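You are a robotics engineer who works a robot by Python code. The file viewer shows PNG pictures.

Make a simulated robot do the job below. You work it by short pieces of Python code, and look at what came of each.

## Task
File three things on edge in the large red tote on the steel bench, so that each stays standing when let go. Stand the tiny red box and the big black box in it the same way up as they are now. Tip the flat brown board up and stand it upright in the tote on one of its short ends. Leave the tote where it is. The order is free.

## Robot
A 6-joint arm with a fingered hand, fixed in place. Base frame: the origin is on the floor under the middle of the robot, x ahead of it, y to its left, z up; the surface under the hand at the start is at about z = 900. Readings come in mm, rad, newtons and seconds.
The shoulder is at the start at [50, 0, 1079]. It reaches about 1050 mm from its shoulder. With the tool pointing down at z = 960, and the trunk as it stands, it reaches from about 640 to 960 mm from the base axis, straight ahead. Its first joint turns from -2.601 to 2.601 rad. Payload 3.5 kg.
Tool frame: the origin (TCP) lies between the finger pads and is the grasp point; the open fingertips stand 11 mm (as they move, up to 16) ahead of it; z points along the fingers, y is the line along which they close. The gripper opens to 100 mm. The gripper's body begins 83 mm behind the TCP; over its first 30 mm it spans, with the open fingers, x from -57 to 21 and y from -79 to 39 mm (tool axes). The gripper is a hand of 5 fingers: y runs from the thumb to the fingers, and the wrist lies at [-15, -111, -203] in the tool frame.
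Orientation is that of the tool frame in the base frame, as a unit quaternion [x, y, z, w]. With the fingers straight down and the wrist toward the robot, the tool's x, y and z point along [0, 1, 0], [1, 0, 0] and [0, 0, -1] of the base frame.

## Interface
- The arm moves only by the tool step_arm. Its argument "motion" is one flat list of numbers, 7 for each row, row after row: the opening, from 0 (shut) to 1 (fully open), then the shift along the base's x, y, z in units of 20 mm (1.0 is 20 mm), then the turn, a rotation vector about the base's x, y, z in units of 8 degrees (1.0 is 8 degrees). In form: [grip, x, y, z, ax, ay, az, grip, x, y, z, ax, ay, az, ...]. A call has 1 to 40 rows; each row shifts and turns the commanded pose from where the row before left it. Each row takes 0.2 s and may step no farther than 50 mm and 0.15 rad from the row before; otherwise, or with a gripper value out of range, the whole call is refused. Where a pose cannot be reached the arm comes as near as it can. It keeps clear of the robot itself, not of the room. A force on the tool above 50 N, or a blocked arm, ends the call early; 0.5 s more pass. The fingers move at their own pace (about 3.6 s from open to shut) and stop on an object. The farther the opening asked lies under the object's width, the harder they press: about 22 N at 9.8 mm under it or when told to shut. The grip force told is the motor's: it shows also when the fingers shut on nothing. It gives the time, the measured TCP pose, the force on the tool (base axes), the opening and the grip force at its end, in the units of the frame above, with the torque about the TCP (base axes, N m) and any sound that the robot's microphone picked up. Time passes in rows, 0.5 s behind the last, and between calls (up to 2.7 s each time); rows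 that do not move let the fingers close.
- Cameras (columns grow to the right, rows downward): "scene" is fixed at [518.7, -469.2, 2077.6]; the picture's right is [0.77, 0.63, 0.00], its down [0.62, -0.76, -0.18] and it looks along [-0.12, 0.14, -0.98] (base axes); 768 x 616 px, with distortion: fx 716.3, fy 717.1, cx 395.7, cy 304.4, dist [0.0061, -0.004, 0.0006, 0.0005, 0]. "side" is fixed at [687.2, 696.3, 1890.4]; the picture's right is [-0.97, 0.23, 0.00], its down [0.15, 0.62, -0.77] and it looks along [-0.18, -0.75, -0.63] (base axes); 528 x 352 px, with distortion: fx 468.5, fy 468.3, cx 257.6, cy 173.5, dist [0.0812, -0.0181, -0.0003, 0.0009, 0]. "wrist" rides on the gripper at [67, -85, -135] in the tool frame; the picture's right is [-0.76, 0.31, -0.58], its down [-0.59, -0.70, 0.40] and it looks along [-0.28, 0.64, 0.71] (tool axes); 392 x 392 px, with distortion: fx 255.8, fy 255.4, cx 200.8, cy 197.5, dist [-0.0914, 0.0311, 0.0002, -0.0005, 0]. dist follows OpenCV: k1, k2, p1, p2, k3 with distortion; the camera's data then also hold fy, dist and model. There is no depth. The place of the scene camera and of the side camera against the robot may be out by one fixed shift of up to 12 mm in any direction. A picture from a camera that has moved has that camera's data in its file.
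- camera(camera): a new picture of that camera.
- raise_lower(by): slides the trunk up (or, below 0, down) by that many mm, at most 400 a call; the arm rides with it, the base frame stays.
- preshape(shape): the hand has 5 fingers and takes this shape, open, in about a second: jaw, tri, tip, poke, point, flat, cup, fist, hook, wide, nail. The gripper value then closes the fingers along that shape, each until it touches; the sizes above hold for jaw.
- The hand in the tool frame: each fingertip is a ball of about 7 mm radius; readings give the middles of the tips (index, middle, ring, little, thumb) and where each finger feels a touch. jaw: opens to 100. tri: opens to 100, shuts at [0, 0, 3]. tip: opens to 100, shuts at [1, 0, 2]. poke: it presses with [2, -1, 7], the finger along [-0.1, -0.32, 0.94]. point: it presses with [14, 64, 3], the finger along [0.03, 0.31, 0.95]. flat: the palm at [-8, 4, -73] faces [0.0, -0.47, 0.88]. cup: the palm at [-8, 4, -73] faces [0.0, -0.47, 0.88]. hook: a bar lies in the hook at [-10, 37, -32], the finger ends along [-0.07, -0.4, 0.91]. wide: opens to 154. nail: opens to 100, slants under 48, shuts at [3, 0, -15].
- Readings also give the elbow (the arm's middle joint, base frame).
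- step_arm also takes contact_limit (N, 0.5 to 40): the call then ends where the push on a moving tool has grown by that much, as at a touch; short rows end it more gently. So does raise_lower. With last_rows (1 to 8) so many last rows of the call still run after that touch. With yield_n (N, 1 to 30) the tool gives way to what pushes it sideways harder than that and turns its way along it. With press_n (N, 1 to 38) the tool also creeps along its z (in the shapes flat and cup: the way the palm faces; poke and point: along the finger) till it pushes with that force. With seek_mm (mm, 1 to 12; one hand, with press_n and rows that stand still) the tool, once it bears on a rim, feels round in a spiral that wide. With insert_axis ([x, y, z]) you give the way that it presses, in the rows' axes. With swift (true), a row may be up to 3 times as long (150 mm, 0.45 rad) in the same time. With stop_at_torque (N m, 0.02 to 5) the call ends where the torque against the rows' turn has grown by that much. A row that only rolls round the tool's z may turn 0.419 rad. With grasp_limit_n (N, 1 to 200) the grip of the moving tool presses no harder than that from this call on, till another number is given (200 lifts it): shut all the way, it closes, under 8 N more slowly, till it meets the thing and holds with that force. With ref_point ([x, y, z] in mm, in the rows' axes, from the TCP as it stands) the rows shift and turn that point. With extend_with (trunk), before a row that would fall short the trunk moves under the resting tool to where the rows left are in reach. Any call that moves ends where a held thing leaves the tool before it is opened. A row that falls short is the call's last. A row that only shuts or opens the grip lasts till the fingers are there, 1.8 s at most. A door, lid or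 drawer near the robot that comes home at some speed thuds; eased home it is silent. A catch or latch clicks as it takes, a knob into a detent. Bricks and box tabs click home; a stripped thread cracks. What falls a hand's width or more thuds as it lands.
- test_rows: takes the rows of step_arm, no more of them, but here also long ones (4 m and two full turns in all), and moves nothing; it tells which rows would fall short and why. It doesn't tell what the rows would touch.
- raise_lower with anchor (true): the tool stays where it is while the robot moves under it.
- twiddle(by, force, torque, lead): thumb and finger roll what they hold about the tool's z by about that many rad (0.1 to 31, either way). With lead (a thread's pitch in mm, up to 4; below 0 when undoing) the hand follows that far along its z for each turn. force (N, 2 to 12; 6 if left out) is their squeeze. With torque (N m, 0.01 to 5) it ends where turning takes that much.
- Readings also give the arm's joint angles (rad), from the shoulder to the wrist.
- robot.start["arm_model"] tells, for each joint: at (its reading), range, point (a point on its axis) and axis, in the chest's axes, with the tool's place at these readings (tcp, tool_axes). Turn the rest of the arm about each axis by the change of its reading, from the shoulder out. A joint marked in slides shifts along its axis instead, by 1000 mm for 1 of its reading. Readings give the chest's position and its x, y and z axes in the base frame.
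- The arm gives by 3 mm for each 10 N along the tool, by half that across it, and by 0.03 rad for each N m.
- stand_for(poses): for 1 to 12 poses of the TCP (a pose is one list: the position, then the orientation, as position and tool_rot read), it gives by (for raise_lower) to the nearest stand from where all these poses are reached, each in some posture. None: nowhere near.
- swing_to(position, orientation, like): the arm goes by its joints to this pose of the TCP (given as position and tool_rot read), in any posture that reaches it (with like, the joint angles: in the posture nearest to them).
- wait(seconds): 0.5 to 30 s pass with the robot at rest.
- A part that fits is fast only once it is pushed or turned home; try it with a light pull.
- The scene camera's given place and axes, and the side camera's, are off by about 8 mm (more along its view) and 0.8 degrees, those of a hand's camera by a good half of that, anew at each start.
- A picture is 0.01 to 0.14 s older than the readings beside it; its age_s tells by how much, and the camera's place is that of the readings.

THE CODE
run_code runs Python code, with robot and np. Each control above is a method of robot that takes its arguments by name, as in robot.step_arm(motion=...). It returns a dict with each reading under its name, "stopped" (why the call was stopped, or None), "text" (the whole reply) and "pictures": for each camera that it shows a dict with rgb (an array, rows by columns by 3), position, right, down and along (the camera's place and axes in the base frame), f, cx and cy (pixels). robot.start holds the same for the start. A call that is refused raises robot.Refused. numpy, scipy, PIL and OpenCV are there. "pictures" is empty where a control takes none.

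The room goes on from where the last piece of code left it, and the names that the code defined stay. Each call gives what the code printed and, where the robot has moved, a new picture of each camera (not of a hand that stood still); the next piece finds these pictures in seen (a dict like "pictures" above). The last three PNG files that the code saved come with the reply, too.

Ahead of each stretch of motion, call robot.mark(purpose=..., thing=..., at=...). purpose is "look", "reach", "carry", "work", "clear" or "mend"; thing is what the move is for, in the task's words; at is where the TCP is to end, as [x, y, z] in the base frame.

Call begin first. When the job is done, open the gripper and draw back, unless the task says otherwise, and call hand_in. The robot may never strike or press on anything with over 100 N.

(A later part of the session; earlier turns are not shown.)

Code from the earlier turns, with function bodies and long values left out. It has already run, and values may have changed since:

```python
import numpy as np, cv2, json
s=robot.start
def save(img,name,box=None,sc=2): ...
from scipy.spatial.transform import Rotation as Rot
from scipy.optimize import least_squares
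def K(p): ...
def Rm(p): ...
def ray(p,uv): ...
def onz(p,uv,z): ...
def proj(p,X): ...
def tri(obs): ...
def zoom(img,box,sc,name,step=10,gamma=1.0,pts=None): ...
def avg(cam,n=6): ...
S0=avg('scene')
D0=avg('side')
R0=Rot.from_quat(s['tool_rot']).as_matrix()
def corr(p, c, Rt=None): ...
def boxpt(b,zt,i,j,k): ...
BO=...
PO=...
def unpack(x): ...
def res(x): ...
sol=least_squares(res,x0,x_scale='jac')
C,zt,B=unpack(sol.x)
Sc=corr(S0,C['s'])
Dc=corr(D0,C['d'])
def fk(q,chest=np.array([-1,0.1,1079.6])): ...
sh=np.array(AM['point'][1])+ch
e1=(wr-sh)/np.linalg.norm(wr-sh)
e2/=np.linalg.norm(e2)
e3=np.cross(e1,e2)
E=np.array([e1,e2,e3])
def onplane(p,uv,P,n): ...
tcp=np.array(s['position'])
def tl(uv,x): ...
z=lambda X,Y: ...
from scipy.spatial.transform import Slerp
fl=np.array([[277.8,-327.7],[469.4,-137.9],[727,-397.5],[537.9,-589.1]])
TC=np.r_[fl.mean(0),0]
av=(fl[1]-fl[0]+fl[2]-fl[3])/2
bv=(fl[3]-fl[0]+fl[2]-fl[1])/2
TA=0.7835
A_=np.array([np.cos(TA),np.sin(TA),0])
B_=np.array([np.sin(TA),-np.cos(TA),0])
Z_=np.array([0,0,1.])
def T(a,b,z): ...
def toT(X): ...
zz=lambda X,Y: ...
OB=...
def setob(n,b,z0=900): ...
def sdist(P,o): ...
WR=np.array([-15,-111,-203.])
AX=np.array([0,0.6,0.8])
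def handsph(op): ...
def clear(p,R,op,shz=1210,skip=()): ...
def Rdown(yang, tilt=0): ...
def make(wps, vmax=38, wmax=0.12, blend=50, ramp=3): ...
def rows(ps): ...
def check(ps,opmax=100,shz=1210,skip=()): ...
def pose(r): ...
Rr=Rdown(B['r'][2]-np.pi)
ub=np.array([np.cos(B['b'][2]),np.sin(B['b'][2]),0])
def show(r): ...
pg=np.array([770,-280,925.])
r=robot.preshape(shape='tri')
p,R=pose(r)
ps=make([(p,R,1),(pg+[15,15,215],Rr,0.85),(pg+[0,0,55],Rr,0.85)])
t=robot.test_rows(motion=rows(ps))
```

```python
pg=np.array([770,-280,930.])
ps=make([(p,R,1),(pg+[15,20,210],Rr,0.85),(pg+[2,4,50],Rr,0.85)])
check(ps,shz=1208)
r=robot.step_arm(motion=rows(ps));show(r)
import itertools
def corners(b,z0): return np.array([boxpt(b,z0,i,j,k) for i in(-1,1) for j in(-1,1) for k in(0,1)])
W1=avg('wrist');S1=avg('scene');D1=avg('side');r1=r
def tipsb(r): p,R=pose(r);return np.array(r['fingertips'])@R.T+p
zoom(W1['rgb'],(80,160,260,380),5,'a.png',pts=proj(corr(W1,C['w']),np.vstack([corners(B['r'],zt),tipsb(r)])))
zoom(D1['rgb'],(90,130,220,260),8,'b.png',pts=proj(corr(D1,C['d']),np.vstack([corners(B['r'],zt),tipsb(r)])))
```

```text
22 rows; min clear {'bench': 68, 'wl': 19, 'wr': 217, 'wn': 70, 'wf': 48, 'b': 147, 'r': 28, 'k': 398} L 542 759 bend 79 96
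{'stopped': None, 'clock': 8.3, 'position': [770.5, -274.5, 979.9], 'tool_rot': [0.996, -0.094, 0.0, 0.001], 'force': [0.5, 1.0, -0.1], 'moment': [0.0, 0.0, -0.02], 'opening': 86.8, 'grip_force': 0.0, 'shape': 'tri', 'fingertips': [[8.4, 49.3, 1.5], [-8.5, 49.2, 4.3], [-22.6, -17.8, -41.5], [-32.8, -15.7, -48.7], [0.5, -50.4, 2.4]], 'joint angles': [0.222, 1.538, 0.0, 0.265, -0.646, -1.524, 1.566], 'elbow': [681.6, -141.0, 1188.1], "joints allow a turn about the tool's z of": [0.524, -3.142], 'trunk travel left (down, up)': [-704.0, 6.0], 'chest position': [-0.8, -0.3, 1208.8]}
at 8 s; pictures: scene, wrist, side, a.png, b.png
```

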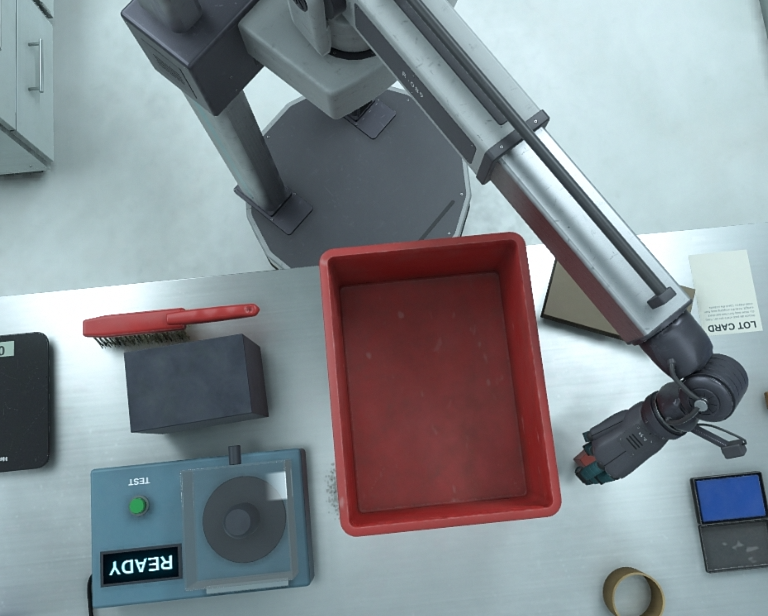

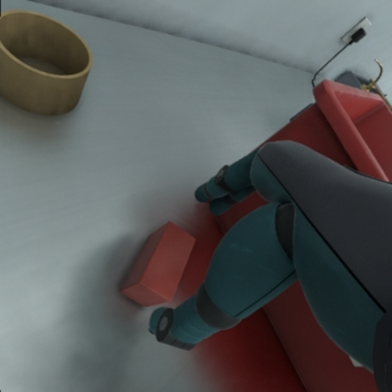

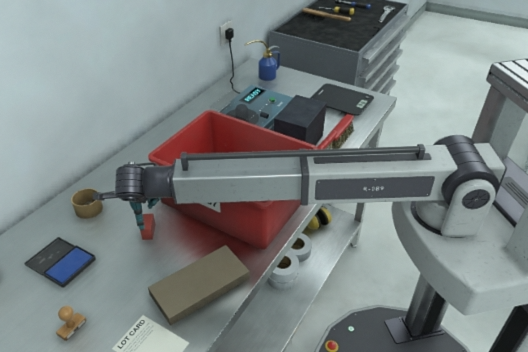

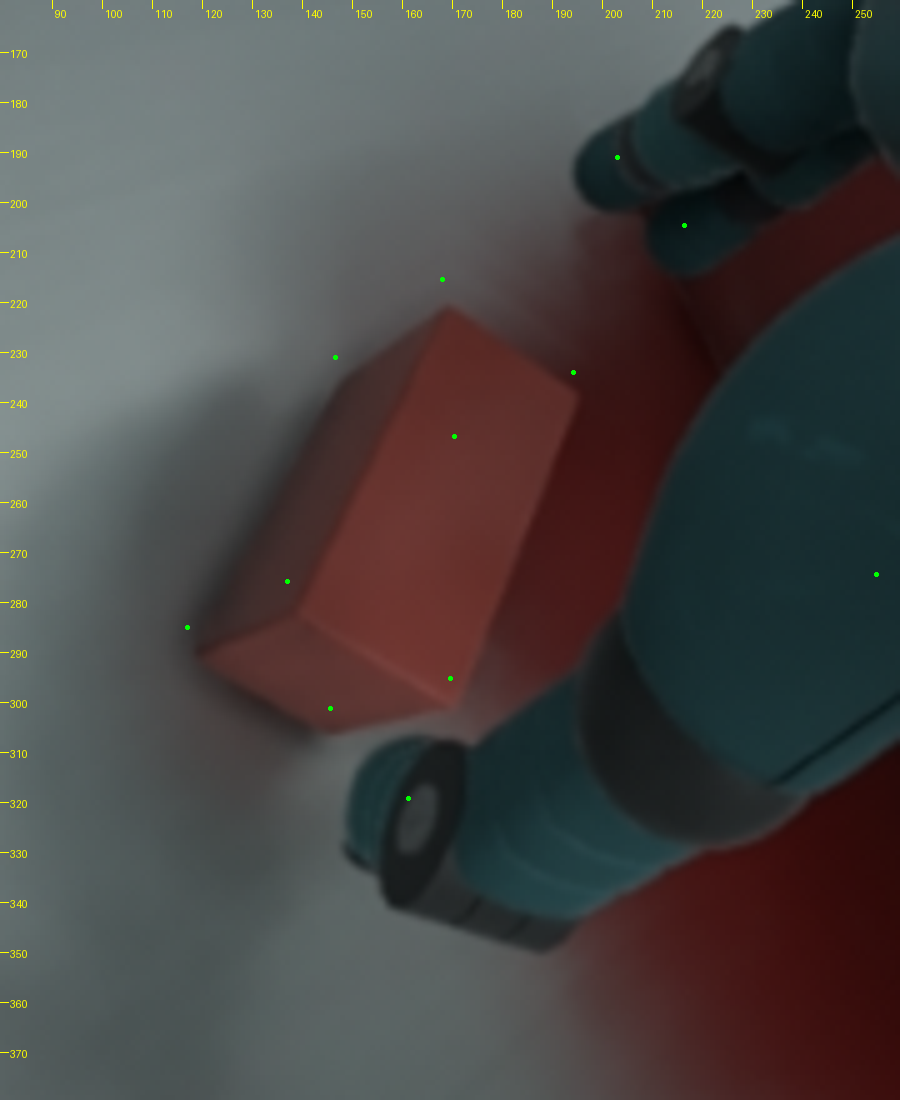

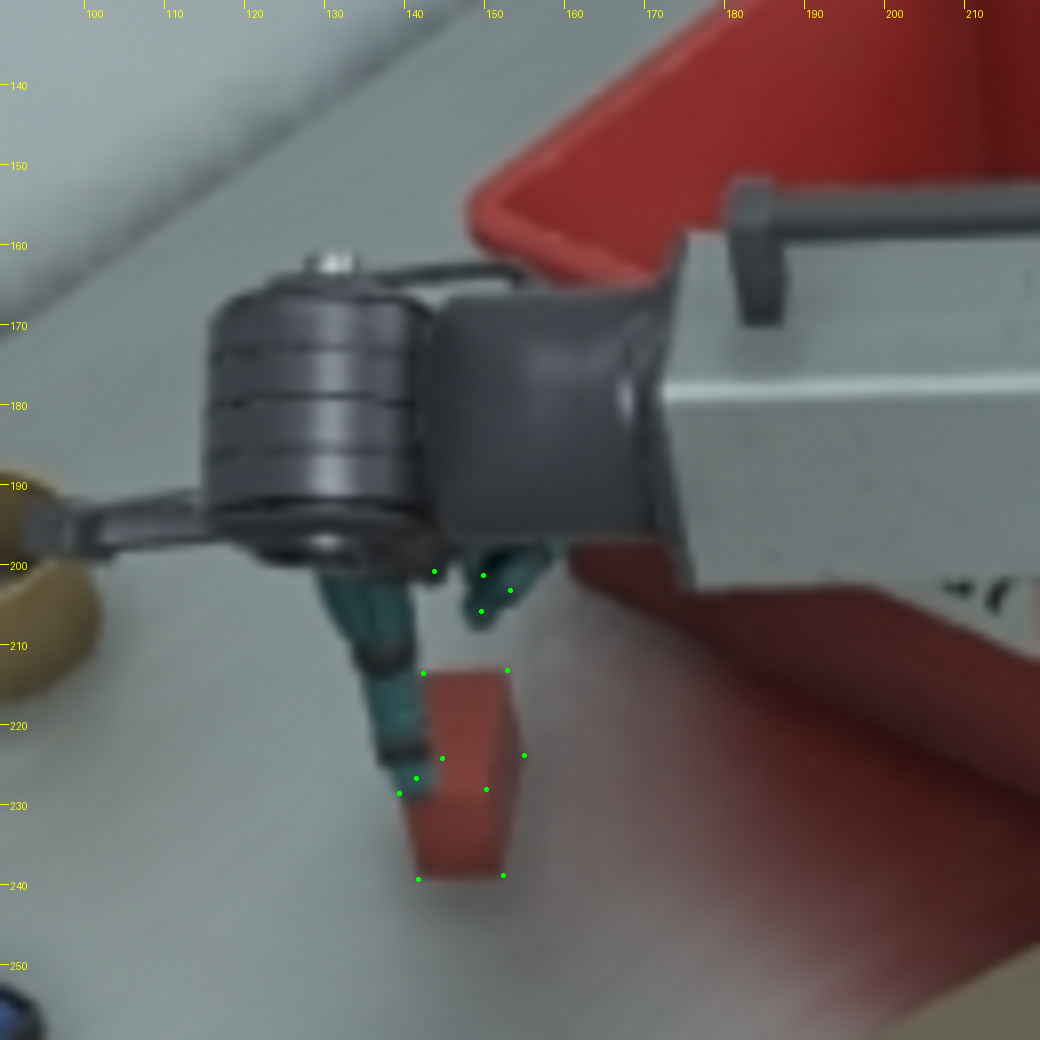

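```python
z5=lambda X,Y:(80+X/5-.5,160+Y/5-.5)
BO+=[('w',W1,'r',-1,-1,1,z5(449,304)),('w',W1,'r',-1,1,1,z5(580,396)),('w',W1,'r',1,1,1,z5(455,710)),('w',W1,'r',1,-1,1,z5(299,613)),('w',W1,'r',1,-1,0,z5(194,655)),('w',W1,'r',1,1,0,z5(333,735)),('w',W1,'r',-1,-1,0,z5(341,379))]
t1=tipsb(r1)
PO+=[('w',W1,t1[0],z5(612,173),1),('w',W1,t1[1],z5(685,239),1),('w',W1,t1[4],z5(412,803),2.5),('d',D1,t1[4],(90+414/8-.5,130+777/8-.5),0.7),('d',D1,t1[1],(90+480/8-.5,130+612/8-.5),0.7)]
sol=least_squares(res,sol.x,x_scale='jac'); C,zt,B=unpack(sol.x)
sd=np.sqrt(np.diag(np.linalg.inv(sol.jac.T@sol.jac)))
print(C,zt,B,sep='\n');print(unpack(sd));print(np.round(sol.fun,1))
p,R=pose(r1);print(R.T@(W1['position']-p))
```

```text
{'s': array([-0.008,  0.003,  0.002,  5.275, -1.139,  4.006]), 'd': array([ 0.002, -0.003, -0.   , -0.124,  5.835,  6.338]), 'w': array([-0.006, -0.   , -0.007,  7.454, -0.945, -4.32 ])}
903.9521027251197
{'b': array([654.086, -58.187,   0.405, 226.991, 108.097,  28.39 ]), 'r': array([ 769.588, -276.496,    1.382,   57.871,   28.601,   43.05 ]), 'k': array([ 230.777, -586.984,    0.849,  172.086,  114.812,  138.478])}
({'s': array([0.003, 0.003, 0.004, 3.681, 3.558, 3.345]), 'd': array([0.004, 0.003, 0.003, 4.351, 4.52 , 4.064]), 'w': array([0.003, 0.002, 0.003, 0.656, 0.778, 1.262])}, np.float64(1.4268288349250864), {'b': array([0.932, 0.81 , 0.004, 0.862, 0.661, 1.117]), 'r': array([0.562, 0.62 , 0.006, 0.468, 0.355, 0.713]), 'k': array([2.335, 2.199, 0.005, 1.055, 0.828, 2.015])})
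[-0.7  0.2  0.1  0.3  0.3  0.2  0.1  0.2  0.2 -0.1 -0.3 -0.5 -0.4 -0.1
 -0.5  0.9  0.4 -0.4 -0.4 -0.8  0.2  0.  -0.1  0.9 -0.2  0.  -0.1  0.1
 -0.1  0.   0.  -0.   0.7  0.1 -0.5  0.   0.1 -0.3 -0.5  0.1  0.1  0.7
 -0.1  0.2 -0.2 -0.4  0.2  1.5 -0.  -0.1  0.4  0.7 -0.2  1.1  0.7 -0.3
  0.2 -0.7 -0.1  0.3  0.2 -0.5  0.4  0.5  0.2  0.1 -0.4 -0.2 -0.2  0.4
 -0.5 -0.1  0.   0.  -0.5 -0.5 -0.2  0.2 -0.1  0.1  0.3  0.1  0.  -0.2
 -0.1 -0.4  0.2 -0.4 -0.4  0.3  0.4 -0.4  0.3 -0.5  0.7 -0.5 -1.2  0.1
 -0.1 -0.1  0.7 -0.   0.4  0.1  0.5  1.7 -0.5  1.4  0.2  1.7 -0.4  1.1
  0.3  0.4 -0.2 -0.   0.1  0.3  0.6 -0.9 -0.5 -0.7 -0.6  0.6  0.4  0.8
  0.7 -5.8 -0.4  0.3  0.   0.3 -0.1 -0.4 -0.9  0.3  0.2  0.7 -0.1  0.5
  0.2 -0.3 -0.  -0.   0.7  0.8 -1.  -0.  -1.2  2.5 -0.3 -1.4  0.8]
[  68.796  -86.022 -134.759]
at 8 s; pictures: none, as the robot has not moved
```

```python
PO[-1]=('d',D1,t1[0],(90+480/8-.5,130+612/8-.5),1.0) if np.linalg.norm(proj(corr(D1,C['d']),t1[0])[0]-(149.5,206))<3 else PO[-2]
sol=least_squares(res,sol.x,x_scale='jac'); C,zt,B=unpack(sol.x);print(zt,B)
pg=np.array([B['r'][0],B['r'][1],932.5])
robot.mark(purpose='reach',thing='tiny red box',at=list(pg))
ps=make([(p,R,0.85),(pg,Rr,0.78)],vmax=25)
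r=robot.step_arm(motion=rows(ps)+[0,0,0,0,0,0,0],grasp_limit_n=12);show(r)
```

```text
901.9645347824189 {'b': array([653.578, -57.779,   0.405, 227.522, 108.377,  28.472]), 'r': array([ 769.238, -276.627,    1.382,   58.2  ,   28.77 ,   43.459]), 'k': array([ 229.303, -587.85 ,    0.849,  172.689,  115.142,  137.951])}
{'stopped': None, 'clock': 11.4, 'position': [771.4, -276.0, 933.5], 'tool_rot': [0.996, -0.094, 0.0, 0.0], 'force': [-0.1, -0.1, 0.8], 'moment': [0.06, 0.0, -0.03], 'opening': 52.3, 'grip_force': 12.1, 'shape': 'tri', 'fingertips': [[9.4, 31.9, 4.5], [-8.2, 32.8, 3.2], [-23.5, -18.4, -47.8], [-30.6, -18.8, -57.3], [-0.5, -37.3, 3.3]], 'touch': [[9.3, 26.7, 3.4], [-8.5, 27.9, 4.0], None, None, [-0.2, -32.4, 3.1]], 'joint angles': [0.223, 1.475, 0.0, 0.269, -0.648, -1.473, 1.6], 'elbow': [677.5, -144.8, 1148.4], "joints allow a turn about the tool's z of": [0.524, -3.142], 'trunk travel left (down, up)': [-704.0, 6.0], 'chest position': [-1.0, -0.3, 1208.8]}
at 11 s; pictures: scene, wrist, side
```

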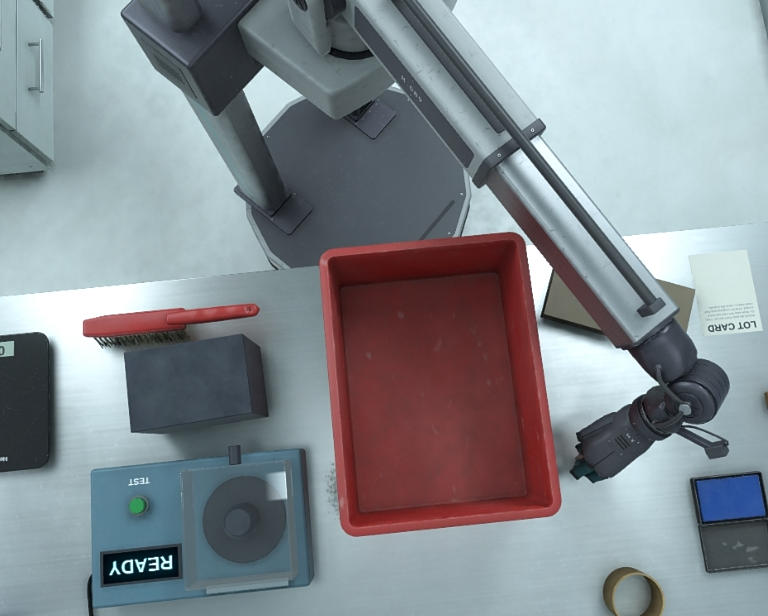

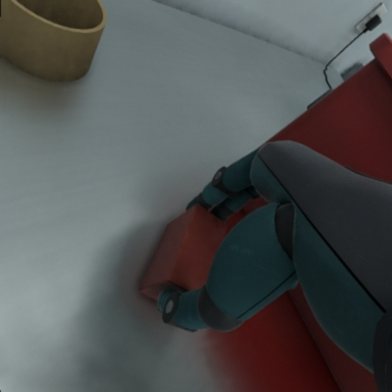

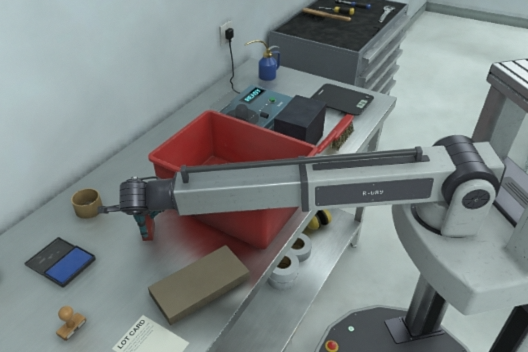

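```python
def updtote():
    global Sc,Dc,TC,TA,A_,B_
    Sc=corr(S0,C['s']);Dc=corr(D0,C['d'])
    fl=np.array([onz(Sc,uv,zt+4)[:2] for uv in [(339,286),(498.5,271),(527,494.5),(358,513)]]);TC=np.r_[fl.mean(0),0]
    av=(fl[1]-fl[0]+fl[2]-fl[3])/2;bv=(fl[3]-fl[0]+fl[2]-fl[1])/2
    TA=(np.arctan2(av[1],av[0])+np.arctan2(bv[1],bv[0])+np.pi/2)/2
    A_=np.array([np.cos(TA),np.sin(TA),0]);B_=np.array([np.sin(TA),-np.cos(TA),0])
    OB.update({'wl':(T(143,0,991),TA,np.array([8,200,93.])),'wr':(T(-143,0,991),TA,np.array([8,200,93.])),'wn':(T(0,-192,991),TA,np.array([151,8,93.])),'wf':(T(0,192,991),TA,np.array([151,8,93.]))})
    print(TC,TA,np.linalg.norm(av),np.linalg.norm(bv),tri([(Sc,(358,513)),(Dc,(212,154.5))])[0],tri([(Sc,(368.3,355)),(Dc,(268.3,186.3))])[0],tri([(Sc,(554,509)),(Dc,(150,154.5))])[0])
updtote()
cmd=(np.array([771,-277.3,933.]),Rr)
Rp=Rdown(TA-np.pi);pp=T(-35,-55,936)
ps=make([(*cmd,0),(cmd[0]+[0,8,225],Rr,0),(T(-35,-55,1158),Rp,0),(pp+[0,0,10],Rp,0)],blend=60)
check(ps,shz=1208,skip=('r',));check([(a,b,.6) for a,b,c in ps],shz=1208,skip=('r',))
def heldcheck(ps,pts,skip=()):
    print('held',{k:round(min(float(sdist(pts@R.T+p,o).min()) for p,R,g in ps[1:])) for k,o in OB.items() if k not in skip})
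def grid(lo,hi,n=7): return np.array(list(itertools.product(*[np.linspace(l,h,n) for l,h in zip(lo,hi)])))
heldcheck(ps,grid([-16,-32,-12],[14,28,32]),skip=('r',))
t=robot.test_rows(motion=rows(ps));print(t['text'])
if 'every row is in reach' in t['text']:
    robot.mark(purpose='carry',thing='tiny red box',at=list(pp))
    r=robot.step_arm(motion=rows(ps));show(r);cmd=ps[-1][:2];print(cmd[0])
```

```text
[ 503.623 -359.531    0.   ] 0.785772694064373 268.12276301885726 365.39124966525804 [ 537.931 -584.003  908.796] [ 390.939 -382.555  906.111] [ 733.805 -396.22  1082.48 ]
23 rows; min clear {'bench': 21, 'wl': 37, 'wr': 59, 'wn': 37, 'wf': 69, 'b': 156, 'k': 198} L 525 751 bend 84 111
23 rows; min clear {'bench': 21, 'wl': 28, 'wr': 49, 'wn': 37, 'wf': 58, 'b': 151, 'k': 188} L 525 751 bend 84 111
held {'bench': 14, 'wl': 42, 'wr': 72, 'wn': 113, 'wf': 82, 'b': 155, 'k': 210}
every row is in reach
fingertips at the last pose, as now bent (base frame): [[423.0, -375.0, 942.0], [411.0, -364.0, 942.0], [436.0, -317.0, 994.0], [430.0, -312.0, 1003.0], [466.0, -320.0, 943.0]]
{'stopped': None, 'clock': 17.1, 'position': [438.9, -346.0, 946.0], 'tool_rot': [0.923, -0.384, 0.001, -0.002], 'force': [0.1, 1.0, -1.2], 'moment': [0.02, -0.02, -0.01], 'opening': 52.0, 'grip_force': 12.0, 'shape': 'tri', 'fingertips': [[9.4, 31.9, 4.5], [-8.2, 32.8, 3.2], [-23.0, -19.7, -55.1], [-32.3, -17.6, -63.6], [0.9, -38.8, 3.9]], 'touch': [[8.7, 27.5, 4.0], [-8.1, 27.9, 4.5], None, None, [0.7, -32.1, 4.2]], 'joint angles': [0.51, 1.459, 0.0, 0.049, -0.616, -1.646, 1.861], 'elbow': [425.8, -210.4, 1159.7], "joints allow a turn about the tool's z of": [0.698, -0.349], 'trunk travel left (down, up)': [-704.0, 6.0], 'chest position': [-0.8, -0.1, 1207.3]}
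[ 439.978 -345.413  946.   ]
at 17 s; pictures: scene, wrist, side
```

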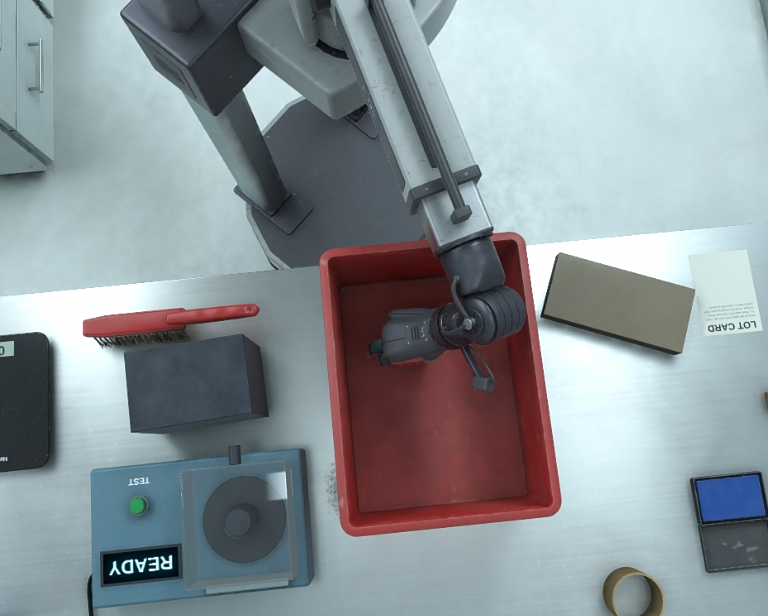

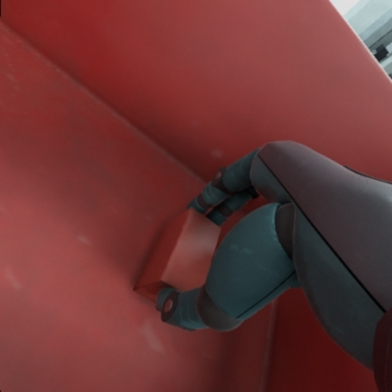

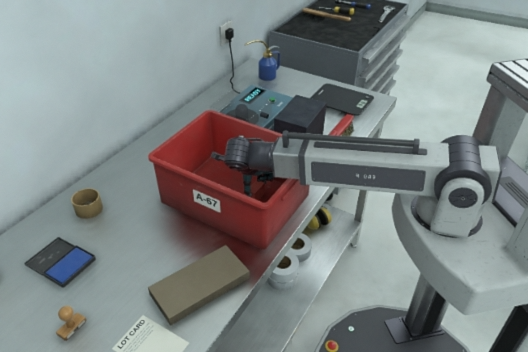

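```python
W2=avg('wrist');r2=r
loc=(corners(B['r'],zt)-np.array([771,-277,933.2]))@Rr
p,R=pose(r)
zoom(W2['rgb'],(110,170,250,340),7,'a.png',gamma=0.7,pts=proj(corr(W2,C['w']),loc@R.T+p))
```

```text
at 17 s; pictures: a.png
```

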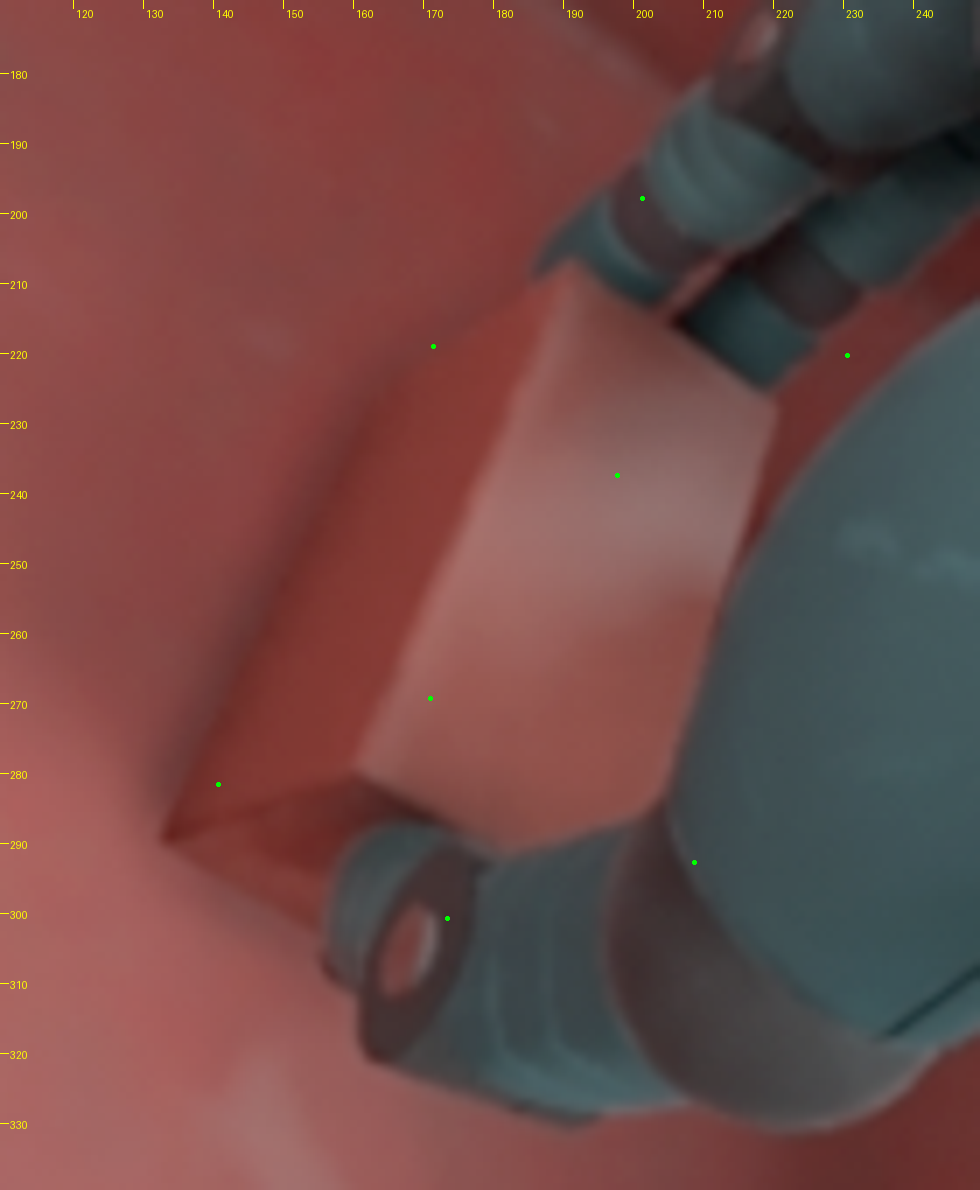

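```python
z7=lambda X,Y:(110+X/7-.5,170+Y/7-.5)
ob=[((-1,-1,1),z7(572,258)),((-1,1,1),z7(782,400)),((1,-1,1),z7(352,773)),((1,-1,0),z7(160,843)),((-1,-1,0),z7(385,375))]
def lp(ijk): return (boxpt(B['r'],zt,*ijk)-np.array([771,-277,933.2]))@Rr
def f(x): return np.concatenate([proj(corr(W2,C['w']),R@(Rot.from_rotvec(x[:3]).apply(lp(k))+x[3:])+p)[0]-uv for k,uv in ob])
so=least_squares(f,np.zeros(6));print(np.degrees(so.x[:3]),so.x[3:],so.fun)
```

```text
[-1.793 -0.113 -1.557] [ 1.426 -5.362  6.941] [ 0.207 -0.801  0.279  0.086 -0.192  0.573  0.385 -1.004 -0.724  1.196]
at 17 s; pictures: none, as the robot has not moved
```

```python
r=robot.step_arm(motion=[0,0,0,-2.5/20,0,0,0]*6,contact_limit=3);show(r)
```

```text
{'stopped': "stopped in row 3: the force on the tool changed by as much as was asked; the commanded pose now lies on the row's line, as far along as the tool got", 'clock': 18.1, 'position': [440.8, -349.1, 944.9], 'tool_rot': [0.923, -0.384, 0.002, -0.001], 'force': [-0.4, 0.0, 0.8], 'moment': [-0.02, 0.02, 0.0], 'opening': 52.0, 'grip_force': 12.4, 'shape': 'tri', 'fingertips': [[9.4, 31.9, 4.5], [-7.9, 32.4, 3.8], [-23.0, -19.7, -55.1], [-32.3, -17.6, -63.6], [0.9, -38.8, 3.9]], 'touch': [[8.6, 26.1, 4.4], [-7.5, 28.0, 4.0], None, None, [1.1, -32.2, 3.7]], 'joint angles': [0.511, 1.457, 0.0, 0.051, -0.618, -1.644, 1.862], 'elbow': [421.1, -205.9, 1158.9], "joints allow a turn about the tool's z of": [0.698, -0.349], 'trunk travel left (down, up)': [-703.0, 7.0], 'chest position': [-0.8, -0.0, 1207.3], 'stopped in row 3': "the force on the tool changed by as much as was asked; the commanded pose now lies on the row's line, as far along as the tool got"}
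at 18 s; pictures: scene, wrist, side
```

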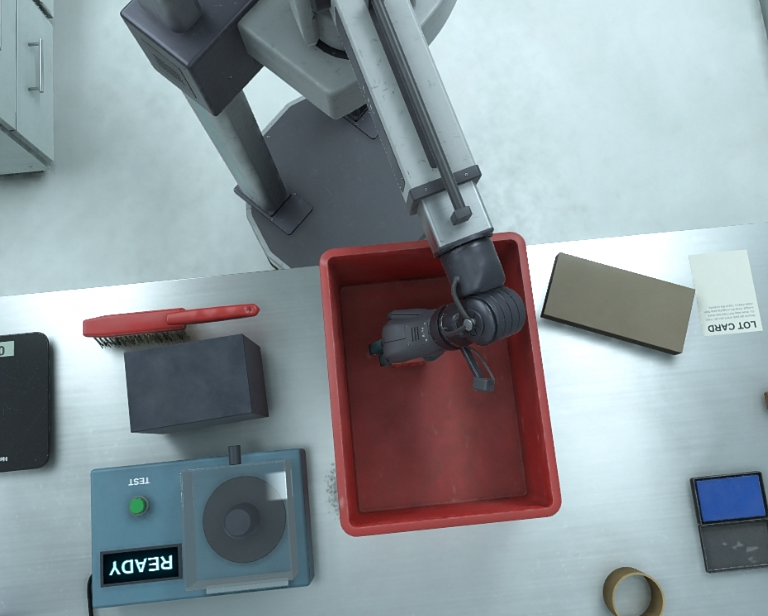

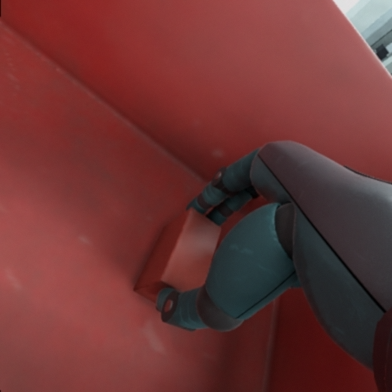

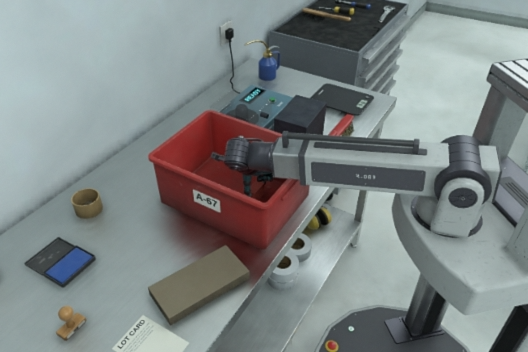

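```python
p,R=pose(r);cmd=(np.array([440.,-345.4,944.9]),Rp)
Rk=Rdown(B['k'][2]-np.pi/2);pk=np.array([B['k'][0],B['k'][1],1020.])
setob('k',B['k'],zt);setob('b',B['b'],zt);setob('r',[443,-343,TA,58,29,43],907)
robot.mark(purpose='clear',thing='tiny red box',at=list(cmd[0]+[0,0,200]))
ps=make([(*cmd,0.78),(cmd[0]+[0,0,40],Rp,0.78),(T(-35,-20,1160),Rp,0.78),(T(-200,10,1160),Rdown(TA-np.pi*0.8),0.9),(pk+[0,0,130],Rk,1),(pk+[0,0,65],Rk,1)],blend=35)
check(ps,shz=1208)
m=[0.78,0,0,0,0,0,0]+rows(ps)
t=robot.test_rows(motion=m);print(t['text'])
print([np.round(q[0]) for q in ps])
```

```text
24 rows; min clear {'bench': 33, 'wl': 41, 'wr': 40, 'wn': 36, 'wf': 147, 'b': 178, 'r': 5, 'k': 33} L 512 572 bend 70 109
every row is in reach
fingertips at the last pose, as now bent (base frame): [[259.0, -603.0, 1080.0], [247.0, -616.0, 1080.0], [199.0, -593.0, 1139.0], [195.0, -601.0, 1147.0], [201.0, -563.0, 1080.0]]
[array([ 440., -345.,  945.]), array([ 440., -345.,  957.]), array([ 441., -346.,  982.]), array([ 445., -350., 1019.]), array([ 450., -355., 1055.]), array([ 455., -361., 1092.]), array([ 460., -366., 1128.]), array([ 458., -377., 1153.]), array([ 444., -399., 1160.]), array([ 427., -425., 1160.]), array([ 409., -451., 1160.]), array([ 391., -477., 1160.]), array([ 373., -500., 1160.]), array([ 356., -515., 1159.]), array([ 340., -525., 1158.]), array([ 324., -534., 1157.]), array([ 307., -543., 1156.]), array([ 291., -553., 1154.]), array([ 274., -562., 1153.]), array([ 258., -571., 1152.]), array([ 242., -581., 1150.]), array([ 232., -587., 1136.]), array([ 229., -588., 1113.]), array([ 229., -588., 1094.]), array([ 229., -588., 1085.])]
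at 18 s; pictures: scene, wrist, side
```

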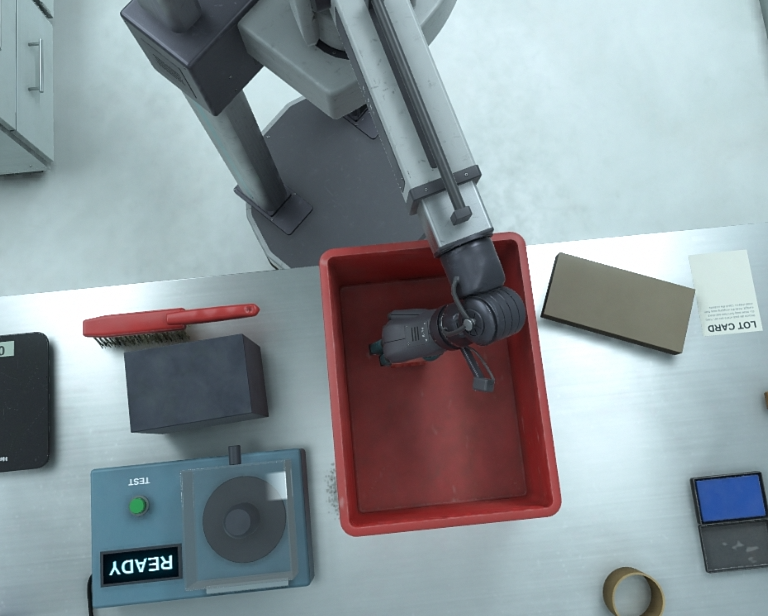

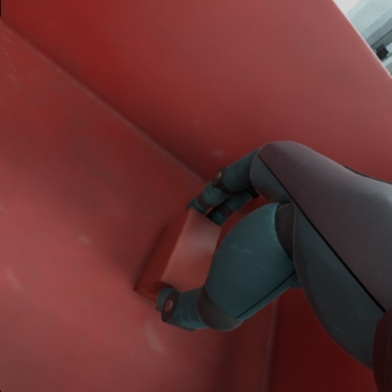

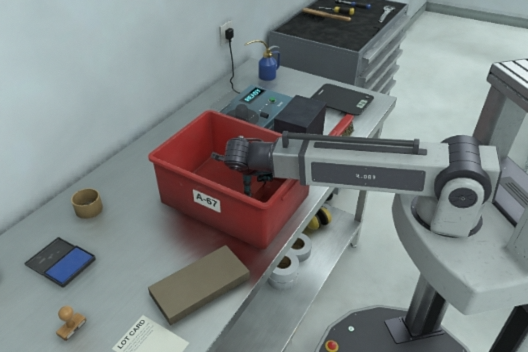

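```python
top=T(-35,-20,1135)
robot.mark(purpose='clear',thing='tiny red box',at=list(top))
ps=make([(*cmd,0.82),(cmd[0]+[0,0,40],Rp,0.82),(top,Rp,0.82)],blend=35)
r=robot.step_arm(motion=[0.82,0,0,0,0,0,0]+rows(ps));show(r);cmd=ps[-1][:2]
if r['stopped'] is None:
    ps=make([(*cmd,0.82),(T(-200,10,1145),Rdown(TA-np.pi*0.75),0.95),(pk+[0,0,110],Rk,1),(pk+[0,0,65],Rk,1)],blend=35)
    check(ps,shz=1208)
    t=robot.test_rows(motion=rows(ps));print(t['text'])
    if 'every row is in reach' in t['text']:
        robot.mark(purpose='reach',thing='big black box',at=list(pk))
        r=robot.step_arm(motion=rows(ps));show(r);cmd=ps[-1][:2]
        r=robot.preshape(shape='wide');show(r);print(cmd[0])
        W3=avg('wrist');S3=avg('scene');D3=avg('side');r3=r
        pts=np.vstack([corners(B['k'],zt),tipsb(r)])
        zoom(W3['rgb'],(0,0,392,392),3,'a.png',step=20,gamma=0.6,pts=proj(corr(W3,C['w']),pts))
        zoom(D3['rgb'],(255,45,355,155),10,'b.png',gamma=0.6,pts=proj(corr(D3,C['d']),pts))
        zoom(S3['rgb'],(70,260,290,480),5,'c.png',gamma=0.6,pts=proj(corr(S3,C['s']),pts))
```

```text
{'stopped': None, 'clock': 21.6, 'position': [464.7, -371.2, 1135.6], 'tool_rot': [0.923, -0.384, 0.001, -0.002], 'force': [-0.3, 0.3, -0.4], 'moment': [-0.01, -0.04, 0.03], 'opening': 82.5, 'grip_force': 0.0, 'shape': 'tri', 'fingertips': [[9.3, 48.5, 2.2], [-8.4, 48.6, 4.3], [-23.1, -16.9, -41.4], [-32.0, -16.5, -49.5], [0.2, -49.2, 2.6]], 'joint angles': [0.529, 1.798, 0.0, 0.094, -0.661, -1.908, 1.641], 'elbow': [451.2, -235.0, 1314.2], "joints allow a turn about the tool's z of": [0.175, -0.873], 'trunk travel left (down, up)': [-703.0, 7.0], 'chest position': [-0.7, -0.2, 1207.3]}
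18 rows; min clear {'bench': 173, 'wl': 121, 'wr': 42, 'wn': 133, 'wf': 157, 'b': 272, 'r': 175, 'k': 33} L 507 573 bend 68 109
every row is in reach
fingertips at the last pose, as now bent (base frame): [[271.0, -614.0, 1083.0], [260.0, -626.0, 1081.0], [201.0, -595.0, 1126.0], [195.0, -603.0, 1134.0], [192.0, -556.0, 1082.0]]
{'stopped': None, 'clock': 26.3, 'position': [229.7, -587.7, 1086.2], 'tool_rot': [0.911, 0.411, 0.003, -0.001], 'force': [-0.6, 0.0, 0.7], 'moment': [-0.02, 0.05, -0.03], 'opening': 99.3, 'grip_force': 0.1, 'shape': 'tri', 'fingertips': [[8.8, 55.2, 0.2], [-7.9, 57.2, 4.3], [-23.1, -16.9, -41.4], [-32.0, -16.5, -49.5], [-1.2, -57.5, 3.8]], 'joint angles': [1.405, 1.721, 0.0, 0.058, 0.417, -1.223, -0.726], 'elbow': [119.8, -427.6, 1273.9], "joints allow a turn about the tool's z of": [2.443, -0.524], 'trunk travel left (down, up)': [-703.0, 7.0], 'chest position': [-1.9, -1.1, 1208.1]}
{'stopped': None, 'clock': 27.2, 'position': [229.7, -587.8, 1086.1], 'tool_rot': [0.911, 0.413, 0.001, -0.001], 'force': [-0.7, 0.5, 0.5], 'moment': [0.02, -0.01, 0.02], 'opening': 151.2, 'grip_force': 0.1, 'shape': 'wide', 'fingertips': [[6.6, 81.4, -19.3], [-11.8, 82.4, -14.1], [-27.6, 79.9, -15.3], [-48.6, 68.6, -32.4], [0.2, -85.2, -14.1]], 'joint angles': [1.405, 1.721, 0.0, 0.059, 0.417, -1.223, -0.726], 'elbow': [119.8, -427.6, 1273.9], 'trunk travel left (down, up)': [-703.0, 7.0], 'chest position': [-1.9, -1.1, 1208.1]}
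[ 229.303 -587.85  1085.   ]
at 27 s; pictures: scene, wrist, side, a.png, b.png, c.png
```

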